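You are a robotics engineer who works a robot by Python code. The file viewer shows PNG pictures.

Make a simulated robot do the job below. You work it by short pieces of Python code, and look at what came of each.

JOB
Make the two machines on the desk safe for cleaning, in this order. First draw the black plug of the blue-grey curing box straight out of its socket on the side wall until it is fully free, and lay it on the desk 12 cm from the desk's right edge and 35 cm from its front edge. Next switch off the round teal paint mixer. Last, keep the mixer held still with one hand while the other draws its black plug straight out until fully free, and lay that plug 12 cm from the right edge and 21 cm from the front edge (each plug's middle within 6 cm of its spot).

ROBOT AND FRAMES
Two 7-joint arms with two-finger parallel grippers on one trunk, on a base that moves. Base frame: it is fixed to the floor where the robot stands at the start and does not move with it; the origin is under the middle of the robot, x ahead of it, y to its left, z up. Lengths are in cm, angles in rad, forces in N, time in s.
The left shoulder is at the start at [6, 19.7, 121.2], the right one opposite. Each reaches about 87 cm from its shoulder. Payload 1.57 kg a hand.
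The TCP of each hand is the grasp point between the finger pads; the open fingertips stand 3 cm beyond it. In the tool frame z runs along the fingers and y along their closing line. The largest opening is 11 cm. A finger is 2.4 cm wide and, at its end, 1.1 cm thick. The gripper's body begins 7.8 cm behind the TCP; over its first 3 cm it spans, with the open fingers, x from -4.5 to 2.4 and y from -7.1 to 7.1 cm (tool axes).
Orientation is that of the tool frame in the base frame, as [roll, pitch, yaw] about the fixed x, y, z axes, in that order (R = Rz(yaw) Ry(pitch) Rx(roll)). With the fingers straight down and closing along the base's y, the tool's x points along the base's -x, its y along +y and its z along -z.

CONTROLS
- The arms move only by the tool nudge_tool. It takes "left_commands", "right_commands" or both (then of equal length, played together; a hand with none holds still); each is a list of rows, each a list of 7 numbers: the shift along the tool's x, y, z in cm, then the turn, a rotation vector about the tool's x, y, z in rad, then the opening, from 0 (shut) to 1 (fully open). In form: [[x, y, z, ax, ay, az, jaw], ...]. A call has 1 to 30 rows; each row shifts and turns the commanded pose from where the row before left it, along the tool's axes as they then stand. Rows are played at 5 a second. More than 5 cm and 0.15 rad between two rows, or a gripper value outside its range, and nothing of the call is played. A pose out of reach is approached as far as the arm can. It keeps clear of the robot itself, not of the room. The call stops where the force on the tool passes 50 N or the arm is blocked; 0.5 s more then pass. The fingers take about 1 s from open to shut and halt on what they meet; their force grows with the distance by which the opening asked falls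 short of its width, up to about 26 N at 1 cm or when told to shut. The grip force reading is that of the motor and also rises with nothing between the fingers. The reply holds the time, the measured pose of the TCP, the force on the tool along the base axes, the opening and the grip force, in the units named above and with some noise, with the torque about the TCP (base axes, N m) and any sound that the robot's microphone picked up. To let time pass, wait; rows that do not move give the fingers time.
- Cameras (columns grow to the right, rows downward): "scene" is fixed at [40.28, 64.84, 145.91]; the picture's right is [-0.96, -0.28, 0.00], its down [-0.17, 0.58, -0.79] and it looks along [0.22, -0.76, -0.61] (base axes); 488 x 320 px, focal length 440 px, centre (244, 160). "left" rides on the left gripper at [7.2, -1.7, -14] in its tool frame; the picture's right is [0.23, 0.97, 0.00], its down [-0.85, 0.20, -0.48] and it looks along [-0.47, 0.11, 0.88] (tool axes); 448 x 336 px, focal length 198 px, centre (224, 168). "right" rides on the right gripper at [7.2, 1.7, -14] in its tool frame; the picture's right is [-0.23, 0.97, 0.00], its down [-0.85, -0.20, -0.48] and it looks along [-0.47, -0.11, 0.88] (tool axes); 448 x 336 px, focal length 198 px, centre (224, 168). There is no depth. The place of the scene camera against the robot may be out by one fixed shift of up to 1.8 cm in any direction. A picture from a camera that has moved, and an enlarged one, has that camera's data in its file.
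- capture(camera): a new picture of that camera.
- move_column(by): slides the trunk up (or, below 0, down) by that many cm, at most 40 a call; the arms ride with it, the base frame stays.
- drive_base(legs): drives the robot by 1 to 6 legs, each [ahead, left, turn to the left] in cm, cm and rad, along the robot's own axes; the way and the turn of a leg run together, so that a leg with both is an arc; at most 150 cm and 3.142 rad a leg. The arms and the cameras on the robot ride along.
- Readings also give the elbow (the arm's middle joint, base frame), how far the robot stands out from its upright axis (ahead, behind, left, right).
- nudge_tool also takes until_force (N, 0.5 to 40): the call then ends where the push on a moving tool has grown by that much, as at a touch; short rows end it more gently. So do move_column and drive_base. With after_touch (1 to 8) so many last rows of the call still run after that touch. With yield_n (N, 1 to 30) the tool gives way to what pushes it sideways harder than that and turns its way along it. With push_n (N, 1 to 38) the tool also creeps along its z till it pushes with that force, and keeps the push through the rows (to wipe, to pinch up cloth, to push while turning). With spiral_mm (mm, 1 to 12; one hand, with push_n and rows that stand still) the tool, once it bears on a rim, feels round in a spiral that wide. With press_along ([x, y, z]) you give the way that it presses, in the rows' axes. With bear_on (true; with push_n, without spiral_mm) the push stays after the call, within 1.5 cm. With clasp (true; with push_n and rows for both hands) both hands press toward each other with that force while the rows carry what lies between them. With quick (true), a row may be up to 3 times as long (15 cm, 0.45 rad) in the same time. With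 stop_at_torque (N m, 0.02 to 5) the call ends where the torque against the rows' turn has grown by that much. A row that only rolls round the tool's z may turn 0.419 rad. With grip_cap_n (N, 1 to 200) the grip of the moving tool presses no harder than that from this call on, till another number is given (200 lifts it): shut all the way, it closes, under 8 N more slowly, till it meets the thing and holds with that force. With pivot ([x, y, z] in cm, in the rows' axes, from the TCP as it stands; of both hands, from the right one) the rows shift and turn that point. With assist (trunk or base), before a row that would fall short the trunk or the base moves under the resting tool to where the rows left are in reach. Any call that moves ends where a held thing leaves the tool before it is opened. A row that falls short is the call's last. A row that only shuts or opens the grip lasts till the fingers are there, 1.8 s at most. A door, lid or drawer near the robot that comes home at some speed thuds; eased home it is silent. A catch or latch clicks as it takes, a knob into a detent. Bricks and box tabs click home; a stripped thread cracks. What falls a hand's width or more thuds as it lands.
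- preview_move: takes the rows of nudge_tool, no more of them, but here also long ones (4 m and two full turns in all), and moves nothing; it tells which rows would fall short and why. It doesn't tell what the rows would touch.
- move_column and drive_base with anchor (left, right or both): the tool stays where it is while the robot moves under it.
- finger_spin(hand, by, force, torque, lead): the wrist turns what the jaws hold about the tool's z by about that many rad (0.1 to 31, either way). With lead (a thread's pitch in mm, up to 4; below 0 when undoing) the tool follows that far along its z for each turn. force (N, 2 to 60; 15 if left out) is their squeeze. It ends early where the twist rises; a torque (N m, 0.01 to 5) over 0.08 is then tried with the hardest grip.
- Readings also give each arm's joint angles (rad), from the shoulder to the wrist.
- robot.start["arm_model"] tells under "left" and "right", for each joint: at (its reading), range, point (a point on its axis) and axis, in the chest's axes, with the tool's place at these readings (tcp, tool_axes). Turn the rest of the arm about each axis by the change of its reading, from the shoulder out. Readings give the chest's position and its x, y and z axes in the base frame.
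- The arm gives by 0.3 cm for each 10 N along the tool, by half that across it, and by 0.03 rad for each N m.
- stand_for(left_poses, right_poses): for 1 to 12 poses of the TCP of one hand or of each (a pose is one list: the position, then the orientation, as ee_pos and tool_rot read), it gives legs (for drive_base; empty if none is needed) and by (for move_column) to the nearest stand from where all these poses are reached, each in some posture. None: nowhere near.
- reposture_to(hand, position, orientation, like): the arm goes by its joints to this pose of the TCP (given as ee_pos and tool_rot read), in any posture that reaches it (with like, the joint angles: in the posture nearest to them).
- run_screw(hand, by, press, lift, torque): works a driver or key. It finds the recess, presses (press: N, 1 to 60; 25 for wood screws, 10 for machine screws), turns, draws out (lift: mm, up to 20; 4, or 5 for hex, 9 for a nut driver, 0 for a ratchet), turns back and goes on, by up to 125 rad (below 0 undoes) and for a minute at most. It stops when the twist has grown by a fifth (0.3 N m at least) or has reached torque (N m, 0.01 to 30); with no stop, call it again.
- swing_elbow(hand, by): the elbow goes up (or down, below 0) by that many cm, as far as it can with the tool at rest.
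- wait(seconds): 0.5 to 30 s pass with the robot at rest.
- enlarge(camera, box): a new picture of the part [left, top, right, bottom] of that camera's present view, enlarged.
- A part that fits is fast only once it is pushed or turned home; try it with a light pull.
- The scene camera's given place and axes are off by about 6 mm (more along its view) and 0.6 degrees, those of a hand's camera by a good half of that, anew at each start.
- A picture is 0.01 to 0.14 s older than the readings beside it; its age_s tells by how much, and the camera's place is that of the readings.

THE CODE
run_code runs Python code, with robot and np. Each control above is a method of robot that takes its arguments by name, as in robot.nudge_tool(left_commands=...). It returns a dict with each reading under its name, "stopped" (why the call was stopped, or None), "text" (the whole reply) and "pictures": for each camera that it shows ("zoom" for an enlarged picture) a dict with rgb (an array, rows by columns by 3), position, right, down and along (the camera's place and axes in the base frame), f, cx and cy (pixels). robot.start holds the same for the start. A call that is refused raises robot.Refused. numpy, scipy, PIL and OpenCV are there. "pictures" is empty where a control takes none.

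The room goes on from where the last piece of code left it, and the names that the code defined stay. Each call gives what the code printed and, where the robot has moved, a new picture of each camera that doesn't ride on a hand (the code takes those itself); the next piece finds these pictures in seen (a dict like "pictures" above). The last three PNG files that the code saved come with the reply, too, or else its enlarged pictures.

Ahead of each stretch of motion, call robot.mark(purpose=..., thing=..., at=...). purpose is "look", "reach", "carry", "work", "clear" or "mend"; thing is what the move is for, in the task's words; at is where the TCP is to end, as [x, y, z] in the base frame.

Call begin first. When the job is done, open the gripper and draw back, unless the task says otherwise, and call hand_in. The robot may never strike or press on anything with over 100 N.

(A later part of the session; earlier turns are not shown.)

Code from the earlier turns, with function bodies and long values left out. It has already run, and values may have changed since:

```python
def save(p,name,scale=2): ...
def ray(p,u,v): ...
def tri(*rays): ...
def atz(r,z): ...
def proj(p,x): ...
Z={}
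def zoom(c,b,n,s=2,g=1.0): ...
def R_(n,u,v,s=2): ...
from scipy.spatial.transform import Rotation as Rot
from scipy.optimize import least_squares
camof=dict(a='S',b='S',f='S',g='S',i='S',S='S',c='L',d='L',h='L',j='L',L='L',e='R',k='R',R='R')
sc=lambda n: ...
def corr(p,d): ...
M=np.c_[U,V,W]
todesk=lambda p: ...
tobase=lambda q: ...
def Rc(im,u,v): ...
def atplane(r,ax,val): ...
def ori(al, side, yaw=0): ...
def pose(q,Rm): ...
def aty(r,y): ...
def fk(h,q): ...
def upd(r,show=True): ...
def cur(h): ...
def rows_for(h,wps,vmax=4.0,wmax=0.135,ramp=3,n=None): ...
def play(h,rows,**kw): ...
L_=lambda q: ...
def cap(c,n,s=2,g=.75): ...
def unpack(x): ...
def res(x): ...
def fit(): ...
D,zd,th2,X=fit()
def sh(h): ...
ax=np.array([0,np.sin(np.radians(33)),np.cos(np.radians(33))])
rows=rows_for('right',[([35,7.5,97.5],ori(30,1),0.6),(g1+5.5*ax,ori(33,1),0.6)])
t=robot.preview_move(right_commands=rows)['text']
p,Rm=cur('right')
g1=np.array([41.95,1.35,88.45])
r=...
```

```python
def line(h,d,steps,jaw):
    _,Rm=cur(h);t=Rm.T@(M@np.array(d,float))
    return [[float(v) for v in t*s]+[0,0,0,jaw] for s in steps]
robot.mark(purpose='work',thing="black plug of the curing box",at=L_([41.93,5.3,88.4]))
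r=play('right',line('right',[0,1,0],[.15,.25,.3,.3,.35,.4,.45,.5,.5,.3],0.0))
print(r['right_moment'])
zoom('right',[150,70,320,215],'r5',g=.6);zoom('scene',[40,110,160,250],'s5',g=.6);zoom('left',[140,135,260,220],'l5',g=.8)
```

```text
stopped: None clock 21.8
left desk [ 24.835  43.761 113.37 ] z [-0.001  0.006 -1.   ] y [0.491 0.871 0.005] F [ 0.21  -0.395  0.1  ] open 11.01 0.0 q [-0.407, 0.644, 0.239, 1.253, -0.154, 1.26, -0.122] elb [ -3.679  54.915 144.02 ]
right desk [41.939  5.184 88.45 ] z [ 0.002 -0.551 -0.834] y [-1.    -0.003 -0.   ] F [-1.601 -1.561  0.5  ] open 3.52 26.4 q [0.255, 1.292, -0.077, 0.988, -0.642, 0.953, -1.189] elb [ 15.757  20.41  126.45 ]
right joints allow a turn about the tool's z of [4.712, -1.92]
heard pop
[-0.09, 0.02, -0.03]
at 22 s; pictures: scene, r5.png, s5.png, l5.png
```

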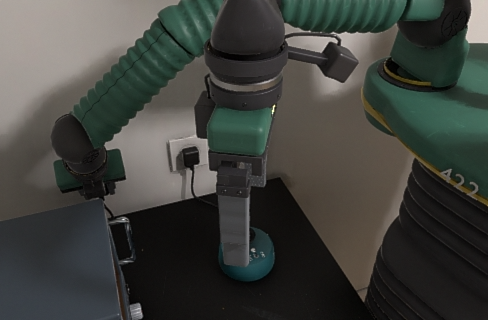

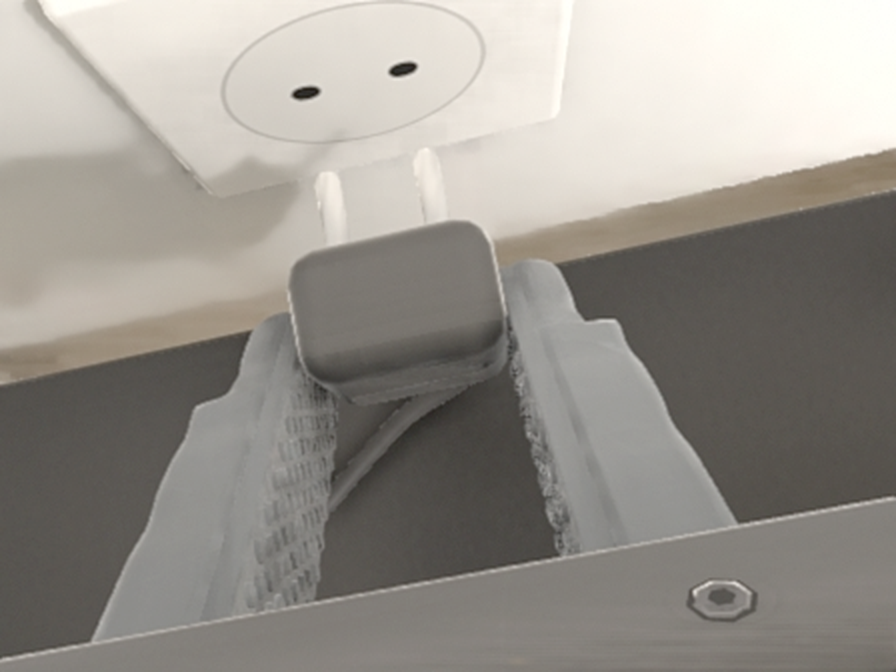

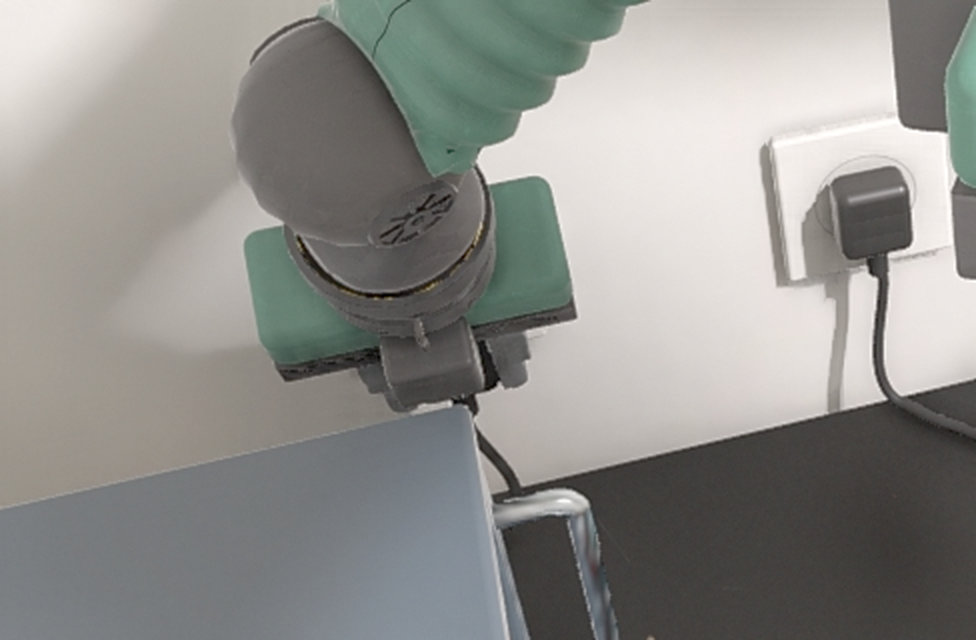

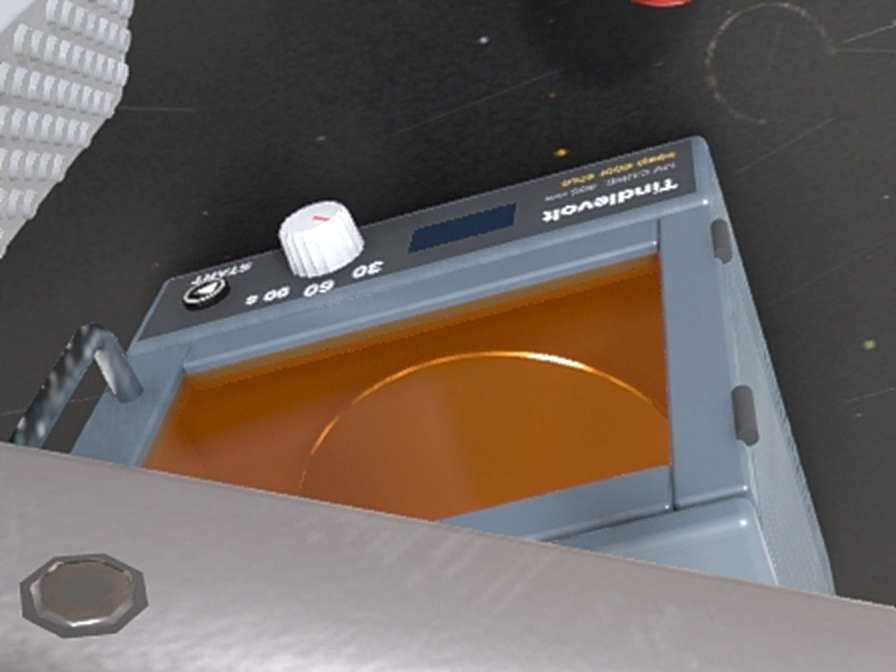

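```python
robot.mark(purpose='carry',thing="black plug of the curing box",at=L_([34.8,12.4,79.5]))
rows=rows_for('right',[([38.5,8.6,87],ori(15,1),0),([35,12.2,83],ori(-3,1),0),([34.8,12.4,81.2],ori(-5,1),0)],vmax=2.2,wmax=.1)
t=robot.preview_move(right_commands=rows)['text'];print(len(rows),t)
r=play('right',rows)
if r['stopped'] is None:
    r=play('right',line('right',[0,0,-1],[.2]*12,0.0),until_force=2.5)
cap('right','r6',g=.6);zoom('scene',[80,150,220,280],'s6',g=.5);zoom('left',[50,120,170,210],'l6',g=.6)
```

```text
10 every row is in reach
stopped: None clock 24.3
left desk [ 24.635  43.67  113.45 ] z [ 0.001  0.005 -1.   ] y [0.491 0.871 0.005] F [-0.071  0.418  0.4  ] open 11.01 0.0 q [-0.407, 0.649, 0.239, 1.248, -0.154, 1.262, -0.124] elb [ -3.688  54.627 143.8  ]
right desk [34.548 12.528 81.71 ] z [-0.002  0.096 -0.995] y [-1.     0.002  0.003] F [-3.601 -1.611 11.6  ] open 3.52 25.6 q [0.677, 1.229, 0.335, 1.337, -0.375, 0.658, -1.566] elb [ 12.887   9.112 128.37 ]
right joints allow a turn about the tool's z of [5.411, -1.745]
stopped: stopped in row 3 (right hand): the force on the tool changed by as much as was asked; the commanded pose now lies on the row's line, as far along as the tool got clock 25.4
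left desk [ 24.769  43.722 113.4  ] z [ 0.001  0.005 -1.   ] y [0.491 0.871 0.005] F [-0.536  0.627  0.9  ] open 11.01 0.2 q [-0.407, 0.649, 0.239, 1.246, -0.155, 1.264, -0.124] elb [ -3.688  54.627 143.8  ]
right desk [34.618 12.54  81.74 ] z [-0.     0.096 -0.995] y [-1.     0.002  0.001] F [-1.763 -2.305  8.   ] open 3.52 26.0 q [0.677, 1.225, 0.333, 1.342, -0.375, 0.654, -1.564] elb [ 13.079   9.675 128.61 ]
right joints allow a turn about the tool's z of [5.411, -1.745]
stopped in row 3 (right hand) the force on the tool changed by as much as was asked; the commanded pose now lies on the row's line, as far along as the tool got
at 25 s; pictures: scene, r6.png, s6.png, l6.png
```

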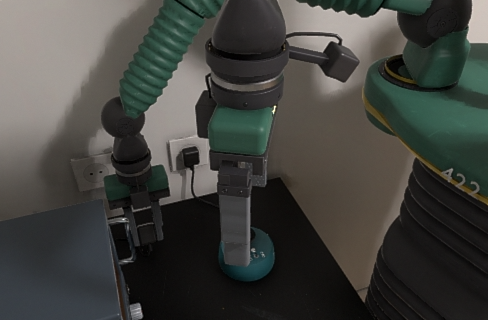

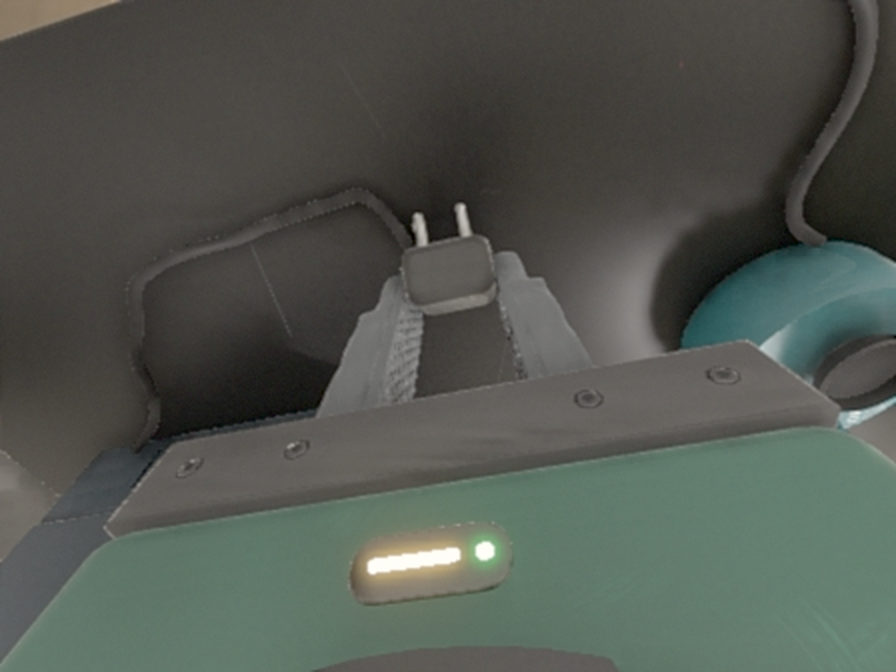

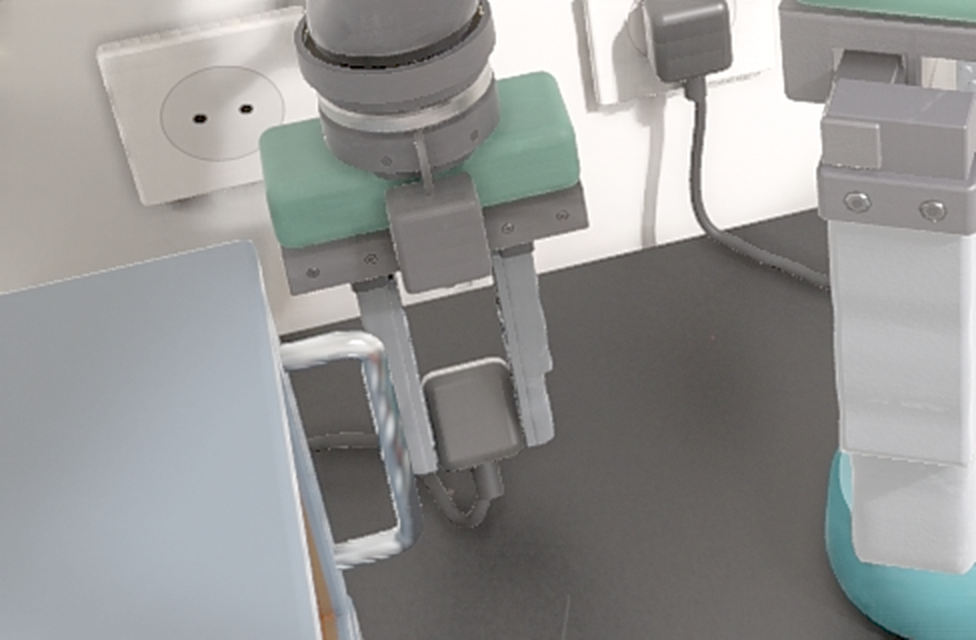

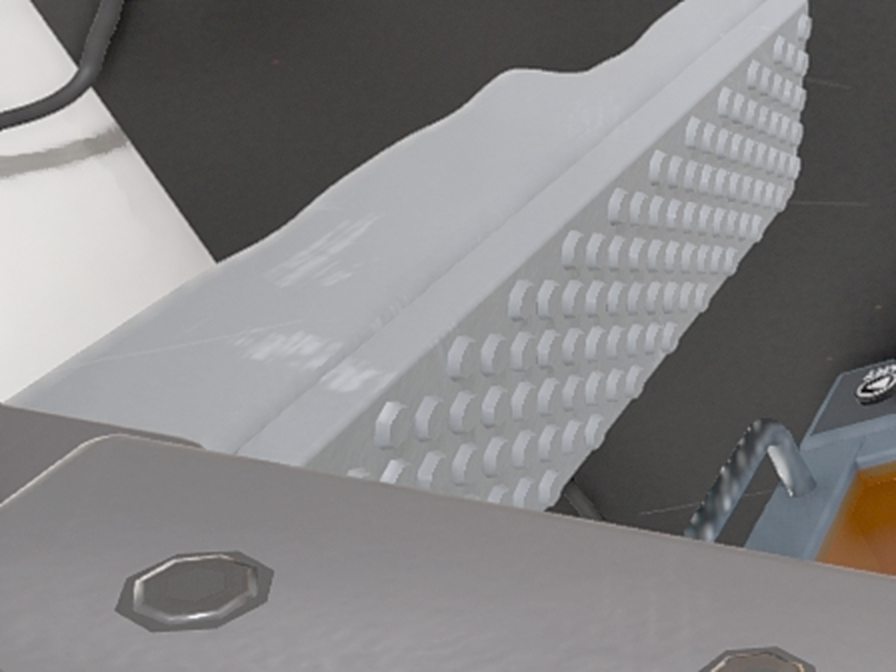

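```python
print(M.T@np.array(r['right_moment']),M.T@np.array(r['right_ft_force']))
zoom('scene',[120,205,180,265],'s6b',g=.45);camof.update(s6b='S',s6='S')
zoom('right',[160,85,280,175],'r6b',g=.5)
for uv in [(468,523),(490,493),(485,462),(472,412)]:print([atplane(Rc('s6',*uv),2,z).round(1) for z in (75.25,76.5,78,80)])
```

```text
[-0.022  0.003 -0.02 ] [-1.763 -2.305  8.   ]
[array([35.7, 13.7, 75.2]), array([35.7, 14.8, 76.5]), array([35.8, 16.2, 78. ]), array([35.8, 18. , 80. ])]
[array([34.6, 12.4, 75.2]), array([34.6, 13.6, 76.5]), array([34.7, 14.9, 78. ]), array([34.7, 16.7, 80. ])]
[array([34.5, 10.6, 75.2]), array([34.5, 11.8, 76.5]), array([34.6, 13.2, 78. ]), array([34.6, 15.1, 80. ])]
[array([34.5,  7.6, 75.2]), array([34.5,  8.8, 76.5]), array([34.6, 10.3, 78. ]), array([34.6, 12.2, 80. ])]
at 25 s; pictures: s6b.png, r6b.png
```

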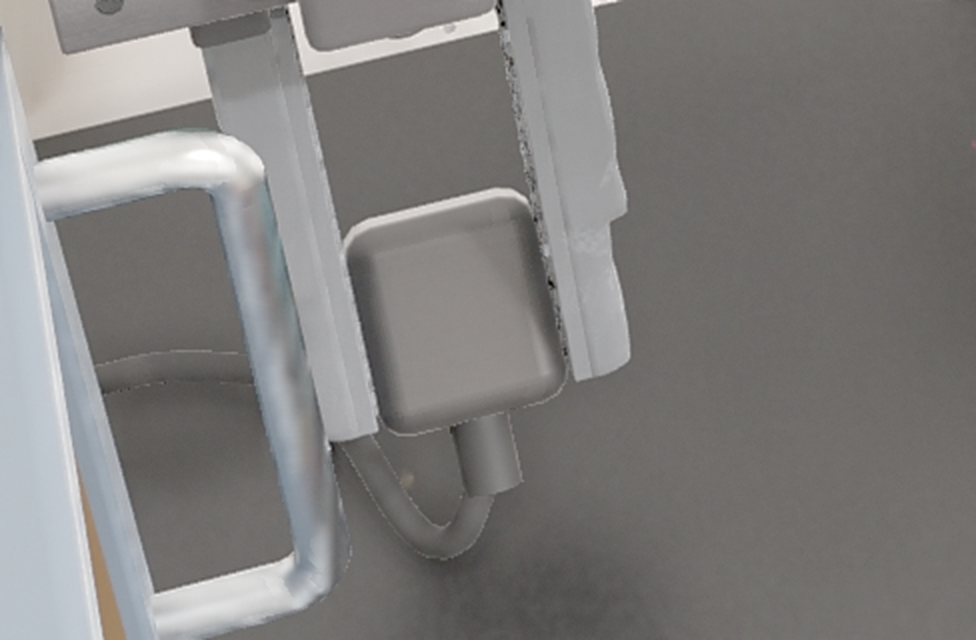

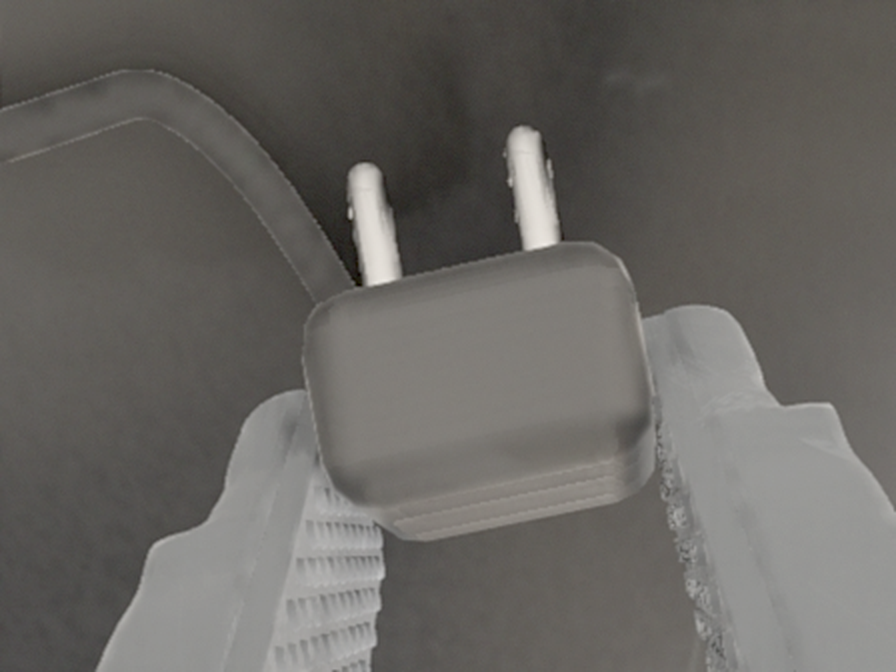

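```python
def steps(h,ds,jaw):
    _,Rm=cur(h)
    return [[float(v) for v in Rm.T@(M@np.array(d,float))]+[0,0,0,jaw] for d in ds]
robot.mark(purpose='carry',thing="black plug of the curing box",at=L_([33.4,11.1,79.7]))
r=play('right',steps('right',[[-.25,-.3,0],[-.3,-.35,-.1],[-.25,-.3,-.25],[-.2,-.25,-.3]],0.0))
if abs(r['right_ft_force'][2])<4:
    r=play('right',steps('right',[[-.1,-.12,-.25]]*3+[[-.02,-.03,-.2]]*7,0.0),until_force=3)
zoom('scene',[120,205,180,265],'s7',g=.45)
zoom('right',[160,85,280,175],'r7',g=.5)
```

```text
stopped: None clock 26.6
left desk [ 24.787  43.746 113.42 ] z [ 0.001  0.005 -1.   ] y [0.491 0.871 0.005] F [-0.221  0.034 -0.4  ] open 11.01 0.1 q [-0.407, 0.648, 0.239, 1.25, -0.154, 1.262, -0.124] elb [ -3.688  54.627 143.8  ]
right desk [33.941 11.278 80.99 ] z [ 0.007  0.099 -0.995] y [-1.     0.001 -0.007] F [-0.315  0.592  7.1  ] open 3.52 26.7 q [0.71, 1.229, 0.333, 1.37, -0.38, 0.621, -1.587] elb [ 12.863   8.613 128.22 ]
right joints allow a turn about the tool's z of [5.411, -1.745]
at 27 s; pictures: scene, s7.png, r7.png
```

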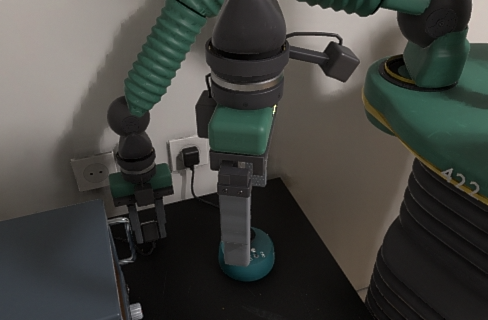

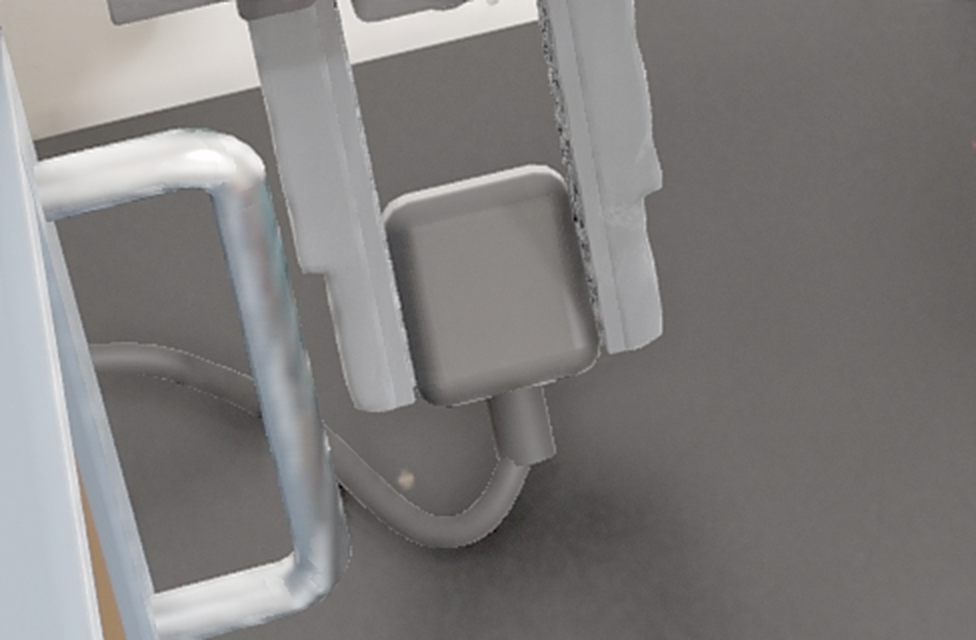

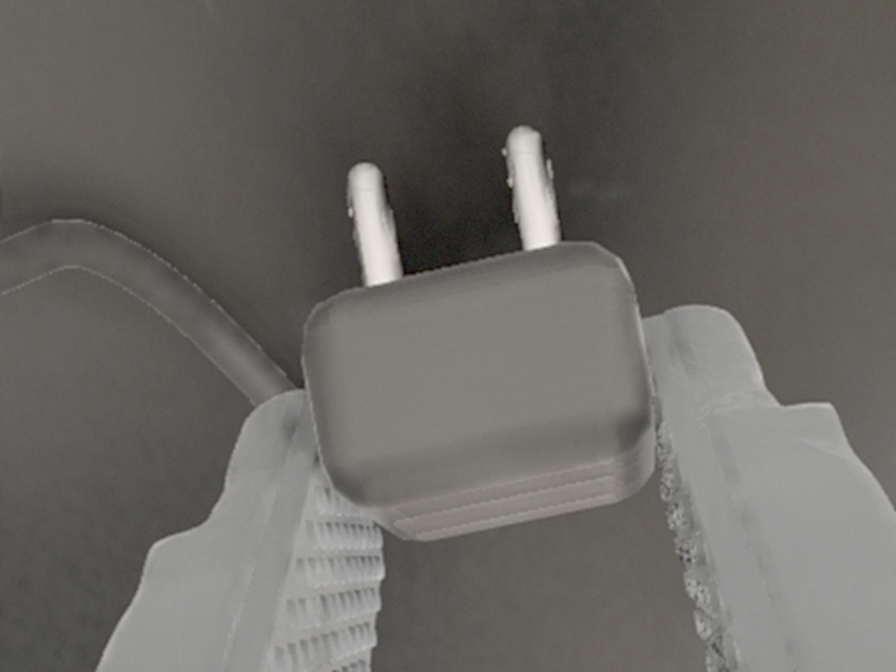

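```python
print(M.T@np.array(r['right_moment']),M.T@np.array(r['right_ft_force']))
rr=robot.capture(camera='right');print([k for k in rr]);print(rr['text'])
camof.update(s7='S')
for uv in [(450,533),(528,452),(518,392),(490,290)]:print([atplane(Rc('s7',*uv),2,z).round(1) for z in (75.25,76,77,79)])
p,Rm=cur('right');print(todesk(p+Rm@[1.14,0,2.29]))
print(proj(corr(Z['s7'],D['S']),p+Rm@[-1.2,1.76,3])*2,proj(corr(Z['s7'],D['S']),p+Rm@[-1.2,-1.76,3])*2)
```

```text
[ 0.155 -0.11  -0.04 ] [-0.315  0.592  7.1  ]
['stopped', 'text', 'taken', 'pictures']
taken
[array([35.6, 13.4, 75.2]), array([35.6, 14.1, 76. ]), array([35.6, 15. , 77. ]), array([35.6, 16.8, 79. ])]
[array([33.8, 11.9, 75.2]), array([33.8, 12.6, 76. ]), array([33.9, 13.5, 77. ]), array([34. , 15.4, 79. ])]
[array([33.7, 10.3, 75.2]), array([33.7, 11. , 76. ]), array([33.8, 11.9, 77. ]), array([33.9, 13.8, 79. ])]
[array([33.7,  7.4, 75.2]), array([33.7,  8.1, 76. ]), array([33.8,  9.1, 77. ]), array([33.9, 11.1, 79. ])]
[33.956 10.37  78.599]
[599.55  362.031] [414.703 408.922]
at 27 s; pictures: none, as the robot has not moved
```

```python
robot.mark(purpose='clear',thing="black plug of the curing box",at=L_([33.9,11.3,81]))
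r=play('right',[[0,0,0,0,0,0,j] for j in (0.28,0.32,0.38,0.48,0.6)])
zoom('scene',[115,200,185,270],'s8',g=.45)
zoom('right',[140,65,300,185],'r8',g=.5)
```

```text
stopped: None clock 29.3
left desk [ 24.889  43.649 113.34 ] z [-0.001  0.006 -1.   ] y [0.491 0.871 0.005] F [ 0.255  0.186 -0.3  ] open 11.01 0.1 q [-0.407, 0.644, 0.239, 1.253, -0.154, 1.26, -0.124] elb [ -4.121  54.898 144.02 ]
right desk [33.923 11.218 80.86 ] z [ 0.001  0.091 -0.996] y [-1.     0.005 -0.001] F [-0.301 -0.768 -0.2  ] open 6.65 0.1 q [0.703, 1.229, 0.326, 1.368, -0.382, 0.625, -1.58] elb [ 12.775   8.541 128.49 ]
left_mean force [0.04, 0.12, 0.07]
right_mean force [0.14, -0.1, 0.84]
right joints allow a turn about the tool's z of [5.411, -1.745]
at 29 s; pictures: scene, s8.png, r8.png
```

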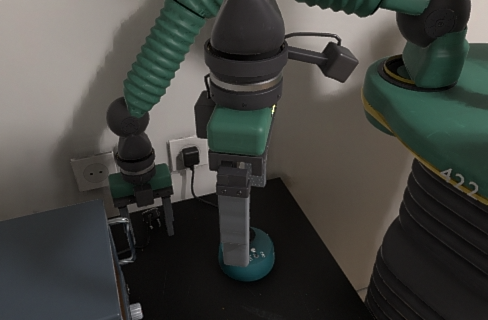

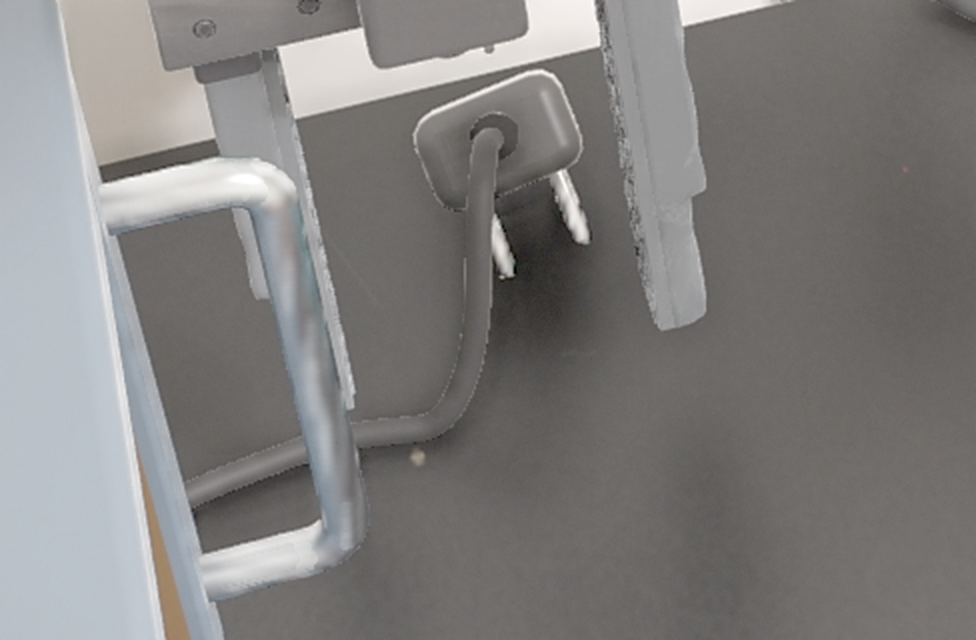

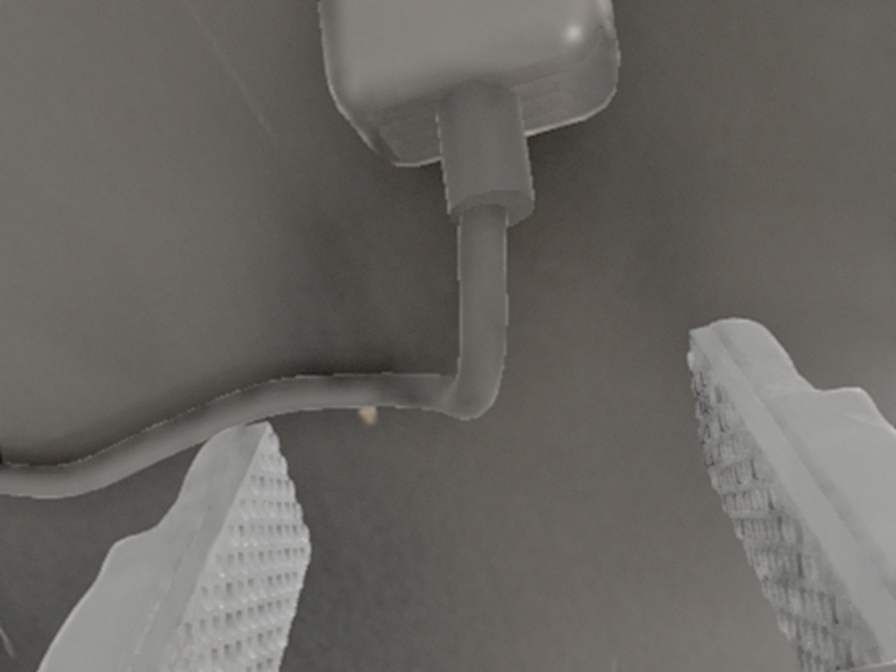

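```python
zoom('right',[150,25,290,160],'r8b',g=.5);zoom('scene',[115,200,185,270],'s8b',g=.45);zoom('left',[40,120,160,210],'l8',g=.5)
camof.update(s8='S',s8b='S')
print('speck',atplane(R_('r8',368,414),2,74.95),atplane(Rc('s8',418,457),2,74.95))
for n,a,b in [('relief end',(487,208),(493,135)),('corner',(573,32),(545,95)),('bend',(330,390),(400,430))]:
    t=tri(R_('r8',*a),Rc('s8',*b));print(n,todesk(t[0]),t[1])
print('pins',atplane(Rc('s8',507,272),2,75.15),atplane(Rc('s8',582,238),2,75.15))
```

```text
speck [35.871 11.329 74.95 ] [36.136 11.52  74.95 ]
relief end [32.829  6.817 79.71 ] [0.11, 0.11]
corner [31.37  5.18 79.04] [0.14, 0.14]
bend [36.392 10.652 75.04 ] [0.0, 0.0]
pins [33.191  6.695 75.15 ] [31.293  6.203 75.15 ]
at 29 s; pictures: r8b.png, s8b.png, l8.png
```

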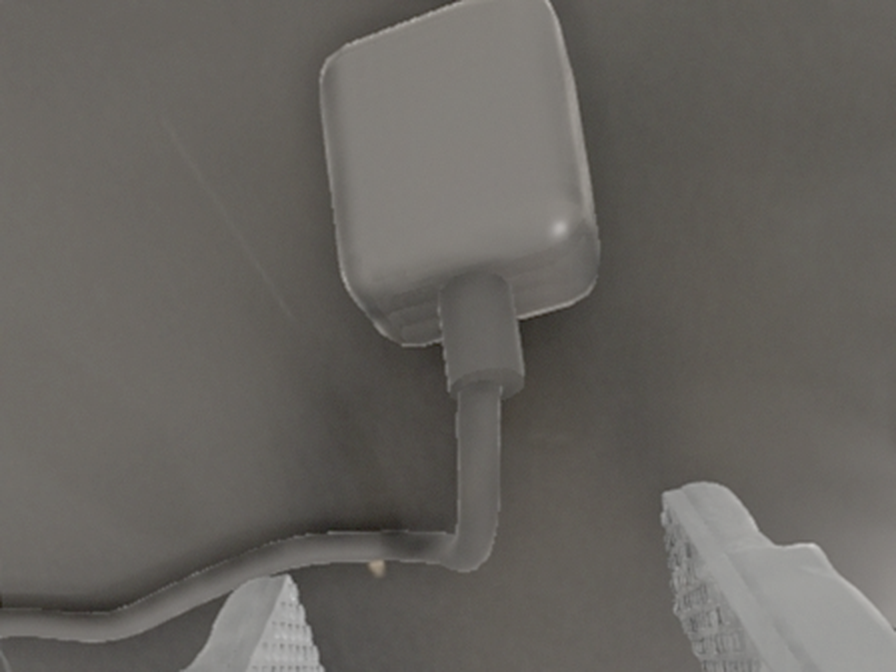

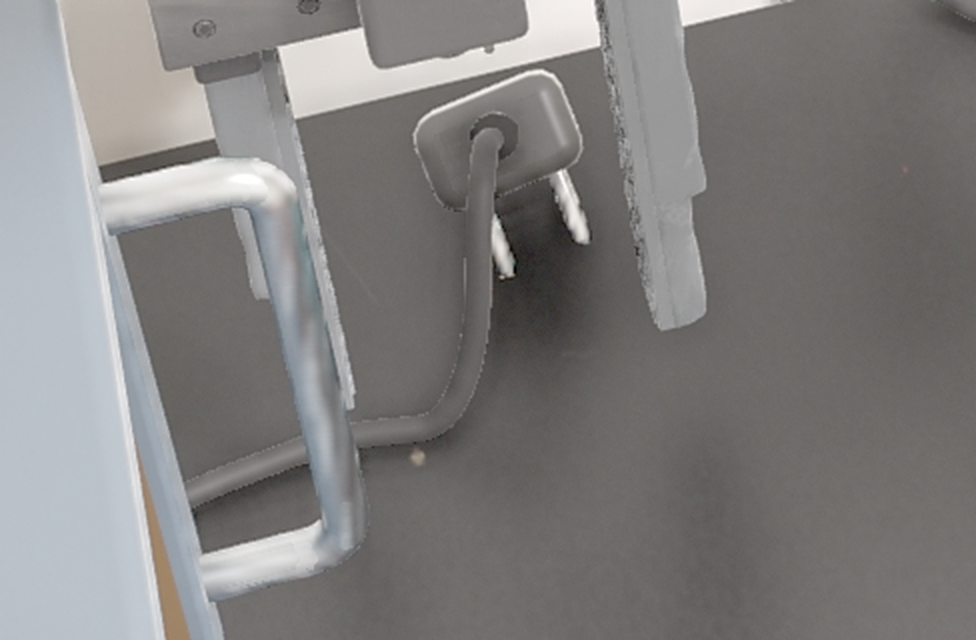

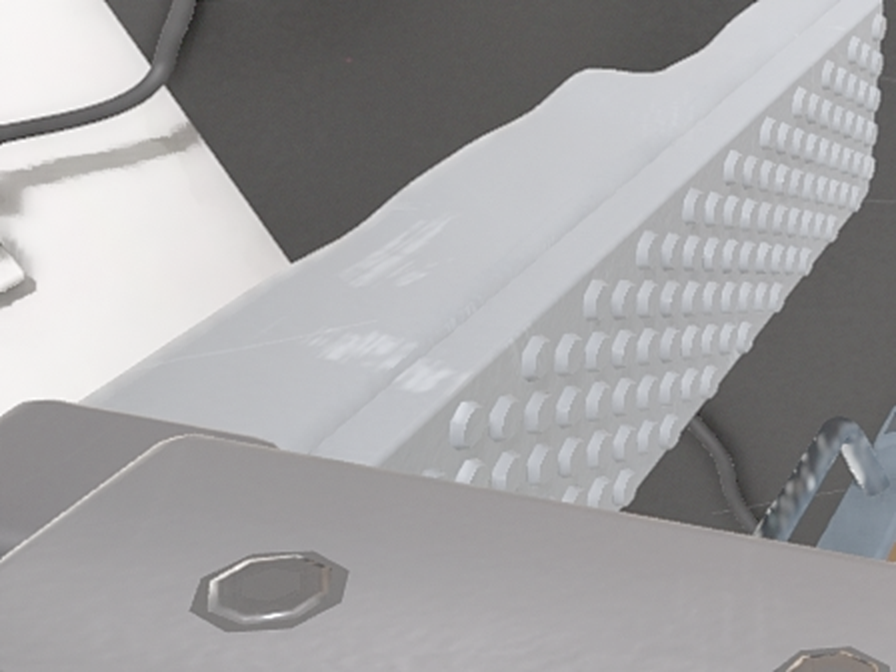

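```python
# rounded-box fit to silhouettes; plug axes: x width, y outward (pins -y), z up (relief -z)
silR=[(320,80),(328,55),(400,24),(462,2),(552,2),(575,90),(599,245),(595,285),(570,303),(410,345),(378,330),(343,280),(330,180)]
silS=[(415,135),(425,115),(480,88),(535,70),(556,80),(580,130),(580,155),(565,172),(520,188),(455,209),(437,199),(422,165)]
def hull_res(p,sil,c,Rm,hs,rad=.4):
    import itertools,cv2
    pts=np.array([proj(p,c+Rm@((hs-rad)*np.array(s)))*2 for s in itertools.product([-1,1],repeat=3)],np.float32)
    h=cv2.convexHull(pts*100);k=2*p['f']/((c-p['position'])@p['along'])
    return [(-cv2.pointPolygonTest(h,(u*100.,v*100.),True)/100)/k-rad for u,v in sil]
pS=corr(Z['s8'],D['S']);pR=Z['r8b']
def f(x):
    c=tobase(x[:3]);Rm=M@Rot.from_euler('xyz',x[3:6]).as_matrix();hs=x[6:9];off=x[9:12]
    r=hull_res(pR,silR,c,Rm,hs)+hull_res(pS,silS,c+off,Rm,hs)
    r+=list((proj(pR,c+Rm@[0,0,-x[12]])*2-[485,385])/80)+list((proj(pS,c+off+Rm@[0,0,-x[12]])*2-[494,135])/42)
    r+=list((proj(pS,c+off+Rm@[.95,-x[13],0])*2-[507,272])/42)+list((proj(pS,c+off+Rm@[-.95,-x[13],0])*2-[582,238])/42)
    return np.r_[r,(hs-[1.78,1.2,1.9])*.3,off*.2,(x[12]-3.4)*.1,(x[13]-3)*.1]
s=least_squares(f,[32.7,4.1,77.2,2.35,0,.1,1.78,1.2,1.9,0.01,0.01,0.01,3.4,3],diff_step=None,jac=lambda x:np.array([(f(x+1e-2*e)-f(x-1e-2*e))/2e-2 for e in np.eye(14)]).T)
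print(s.x,s.cost,np.degrees(s.x[3:6]));print(Rot.from_euler('xyz',s.x[3:6]).as_matrix())
```

```text
[32.406  4.368 77.338  2.379  0.157  0.054  1.774  1.178  1.998  0.179
  0.211 -0.083  3.507  2.947] 0.01918274370033646 [136.287   9.008   3.091]
[[ 0.986  0.147 -0.076]
 [ 0.053 -0.716 -0.696]
 [-0.157  0.683 -0.714]]
at 29 s; pictures: none, as the robot has not moved
```

```python
robot.mark(purpose='mend',thing="black plug of the curing box",at=L_([32.4,5.1,79.1]))
rows=rows_for('right',[([32.7,8.2,81.2],ori(9,1),.6),([32.4,5.6,80.6],ori(18,1),.58),([32.4,5.1,79.15],ori(19,1),.55)],vmax=1.5,wmax=.08,ramp=2)
t=robot.preview_move(right_commands=rows)['text'];print(len(rows),t)
r=play('right',rows)
zoom('right',[150,70,320,215],'r9a',g=.5)
if r['stopped'] is None and np.linalg.norm(r['right_ft_force'])<3:
    r=play('right',[[0,0,0,0,0,0,0.0]])
    zoom('right',[150,70,320,215],'r9b',g=.5)
zoom('scene',[100,170,200,270],'s9',g=.45)
```

```text
8 every row is in reach
stopped: None clock 31.4
left desk [ 24.889  43.649 113.33 ] z [-0.001  0.006 -1.   ] y [0.491 0.871 0.005] F [-0.36   0.011  0.3  ] open 11.01 0.3 q [-0.407, 0.646, 0.239, 1.253, -0.154, 1.26, -0.122] elb [ -4.121  54.898 144.02 ]
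right desk [32.279  5.061 79.02 ] z [-0.001 -0.329 -0.944] y [-1.    -0.002  0.002] F [ 0.395  0.21  -0.3  ] open 6.01 0.1 q [0.358, 1.236, -0.086, 1.436, -0.557, 0.49, -1.206] elb [ 15.301  17.543 128.03 ]
right joints allow a turn about the tool's z of [5.411, -2.094]
stopped: None clock 32.4
left desk [ 24.892  43.635 113.33 ] z [-0.001  0.006 -1.   ] y [0.491 0.871 0.005] F [-0.034 -0.221  0.   ] open 11.01 0.1 q [-0.407, 0.646, 0.239, 1.253, -0.154, 1.26, -0.122] elb [ -4.121  54.898 144.02 ]
right desk [32.302  5.093 79.04 ] z [-0.001 -0.327 -0.945] y [-1.    -0.002  0.002] F [ 1.012 -0.475 -0.1  ] open 3.55 25.9 q [0.358, 1.234, -0.086, 1.436, -0.555, 0.49, -1.208] elb [ 15.503  17.24  128.14 ]
left_mean force [-0.1, -0.07, 0.06]
right_mean force [-0.08, 0.15, 0.47]
right joints allow a turn about the tool's z of [5.411, -2.094]
at 32 s; pictures: scene, r9a.png, r9b.png, s9.png
```

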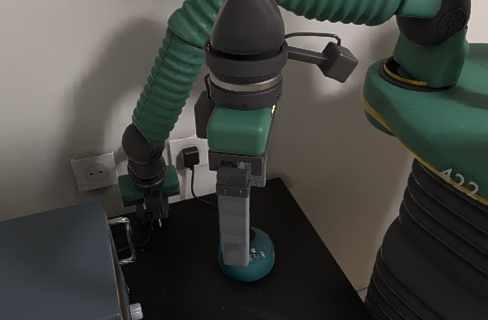

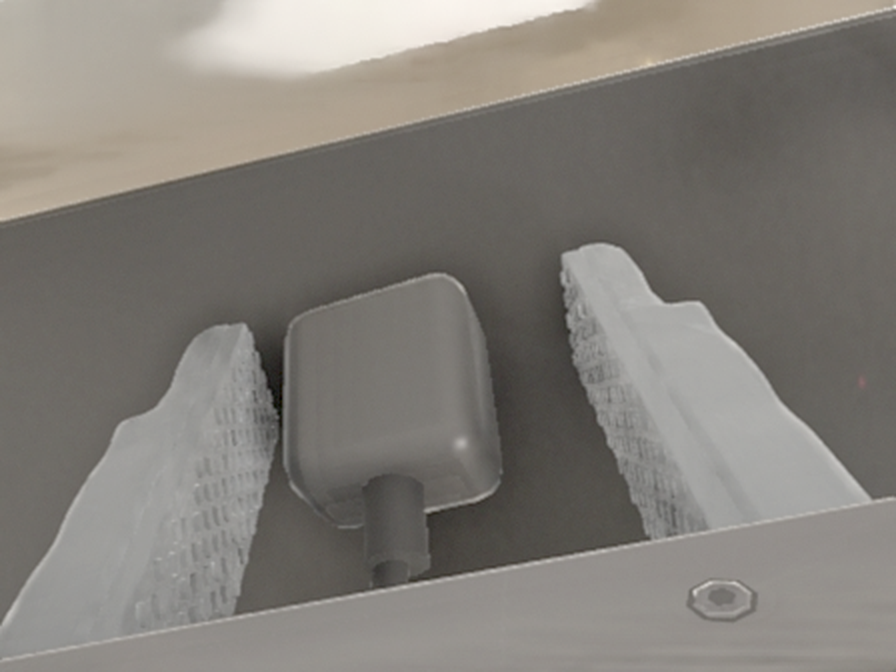

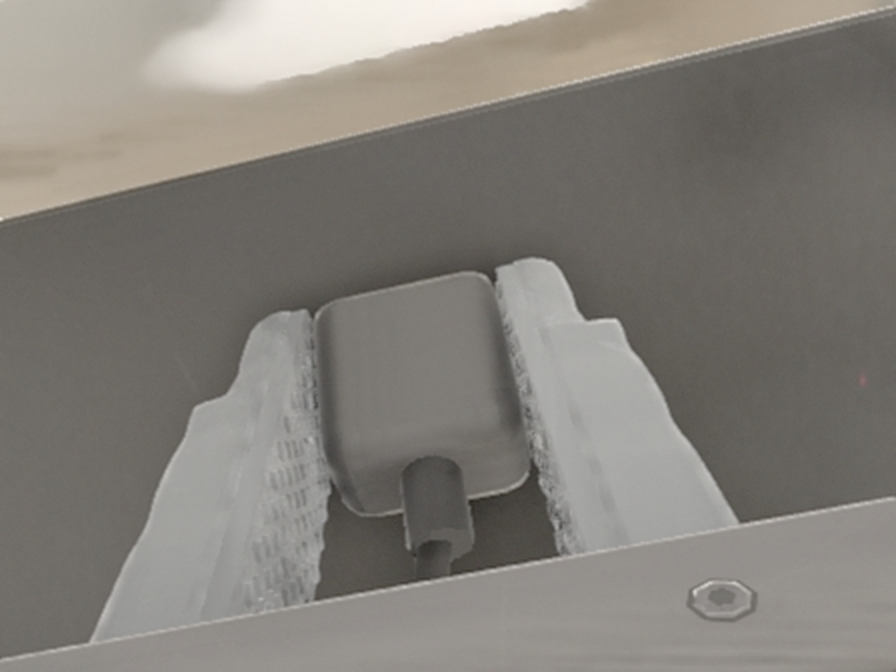

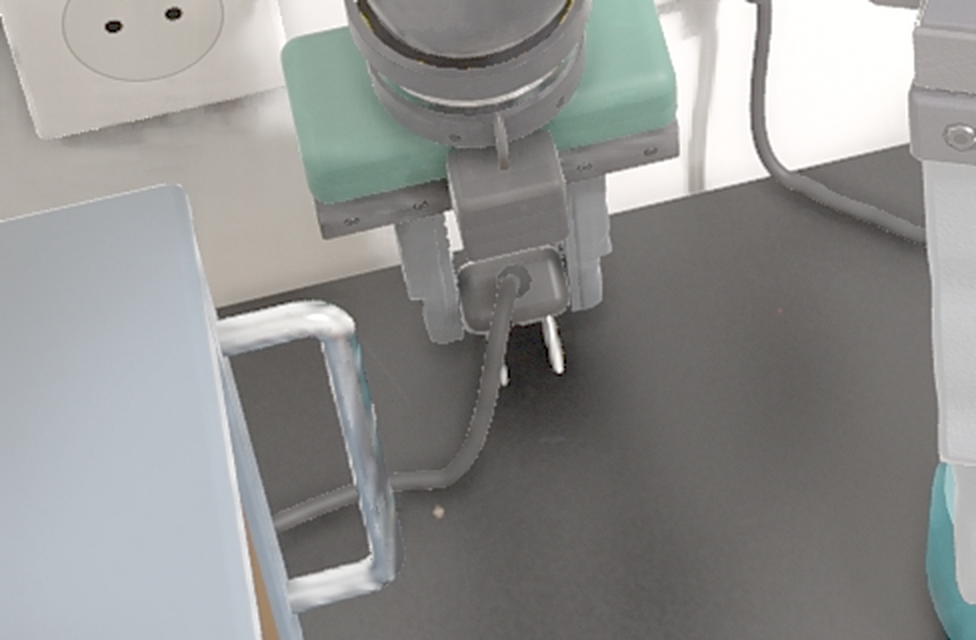

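```python
robot.mark(purpose='mend',thing="black plug of the curing box",at=L_([33.8,12.4,79.0]))
rows=rows_for('right',[([32.5,6.5,82.2],ori(17,1),0),([33.6,11.8,82.2],ori(14,1),0),([33.8,12.4,80.1],ori(14,1),0)],vmax=1.8,wmax=.08,ramp=2)
r=play('right',rows)
if r['stopped'] is None and np.linalg.norm(r['right_ft_force'])<3:
    r=play('right',line('right',[0,0,-1],[.18]*9,0.0),until_force=2)
print(M.T@np.array(r['right_moment']))
zoom('right',[120,70,320,215],'r10',g=.5);zoom('scene',[100,180,200,280],'s10',g=.45)
```

```text
stopped: None clock 34.4
left desk [ 24.903  43.651 113.32 ] z [-0.001  0.006 -1.   ] y [0.491 0.871 0.005] F [ 0.257 -0.674 -0.3  ] open 11.01 0.2 q [-0.407, 0.646, 0.239, 1.253, -0.154, 1.26, -0.122] elb [ -4.121  54.898 144.02 ]
right desk [33.866 12.449 80.06 ] z [ 0.003 -0.243 -0.97 ] y [-1.    -0.001 -0.003] F [-0.569 -0.454 -1.8  ] open 3.55 26.2 q [0.311, 1.204, 0.007, 1.424, -0.499, 0.55, -1.192] elb [ 15.012  19.517 129.21 ]
right joints allow a turn about the tool's z of [5.236, -2.094]
stopped: stopped in row 7 (right hand): the force on the tool changed by as much as was asked; the commanded pose now lies on the row's line, as far along as the tool got clock 36.4
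left desk [ 24.875  43.646 113.33 ] z [-0.001  0.006 -1.   ] y [0.491 0.871 0.005] F [ 0.163 -0.116 -0.3  ] open 11.01 0.1 q [-0.407, 0.646, 0.239, 1.251, -0.154, 1.26, -0.122] elb [ -4.121  54.898 144.02 ]
right desk [33.79  12.343 79.09 ] z [ 0.003 -0.243 -0.97 ] y [-1.    -0.003 -0.003] F [-0.163  0.116 -0.5  ] open 3.55 26.0 q [0.311, 1.23, 0.007, 1.401, -0.501, 0.546, -1.192] elb [ 15.558  19.422 128.19 ]
right joints allow a turn about the tool's z of [5.236, -2.094]
stopped in row 7 (right hand) the force on the tool changed by as much as was asked; the commanded pose now lies on the row's line, as far along as the tool got
[-0.015  0.048 -0.04 ]
at 36 s; pictures: scene, r10.png, s10.png
```

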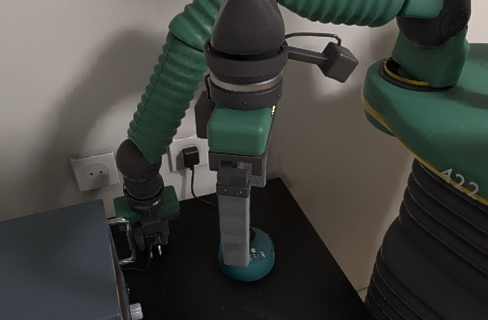

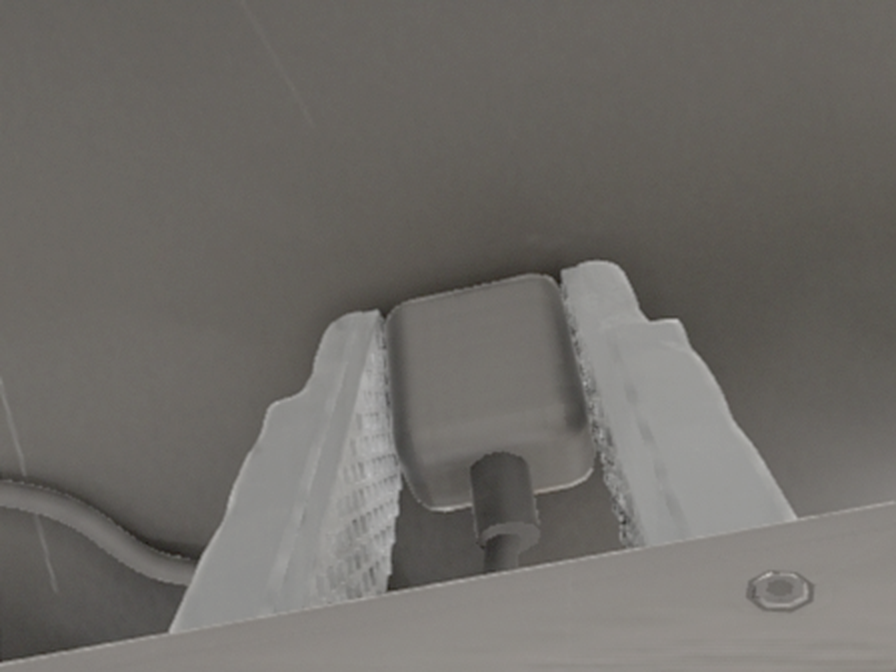

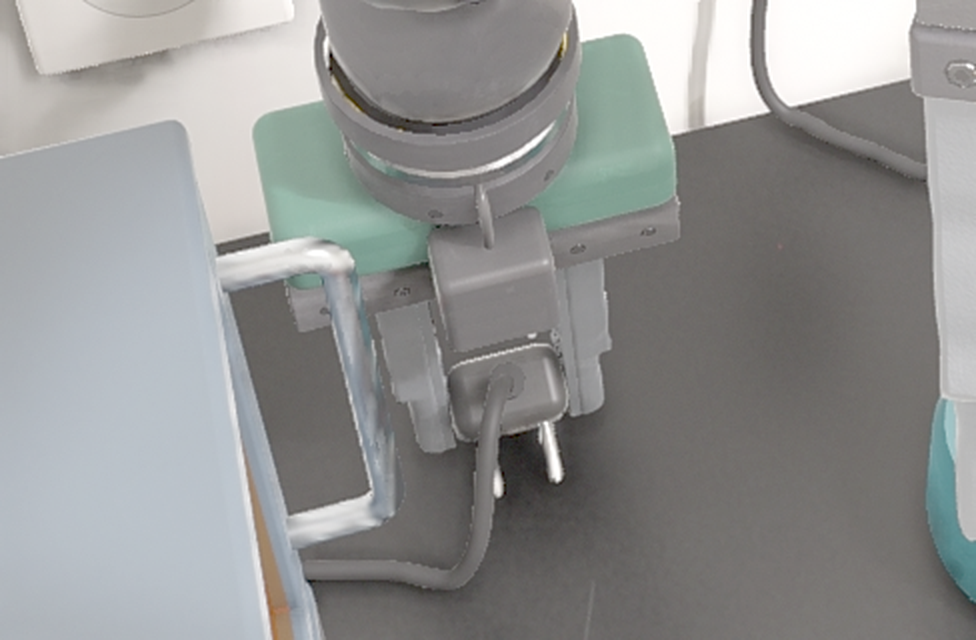

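```python
robot.mark(purpose='clear',thing="black plug of the curing box",at=L_([33.8,12.3,79.1]))
r=play('right',[[0,0,0,0,0,0,j] for j in (0.3,0.36,0.46,0.6)])
zoom('right',[120,70,320,215],'r11',g=.5);zoom('scene',[100,180,200,280],'s11',g=.45);zoom('left',[85,50,160,115],'l11',g=.7)
```

```text
stopped: None clock 37.9
left desk [ 24.884  43.641 113.33 ] z [-0.001  0.006 -1.   ] y [0.491 0.871 0.005] F [-0.047  0.279  0.6  ] open 11.01 0.0 q [-0.407, 0.646, 0.239, 1.251, -0.154, 1.26, -0.122] elb [ -4.121  54.898 144.02 ]
right desk [33.772 12.368 79.09 ] z [ 0.005 -0.243 -0.97 ] y [-1.    -0.002 -0.004] F [-0.743 -0.699 -0.5  ] open 6.59 0.0 q [0.309, 1.229, 0.005, 1.405, -0.501, 0.543, -1.189] elb [ 15.252  19.198 128.39 ]
left_mean force [0.08, -0.06, 0.02]
right_mean force [-0.3, -0.2, -0.04]
right joints allow a turn about the tool's z of [5.236, -2.094]
at 38 s; pictures: scene, r11.png, s11.png, l11.png
```

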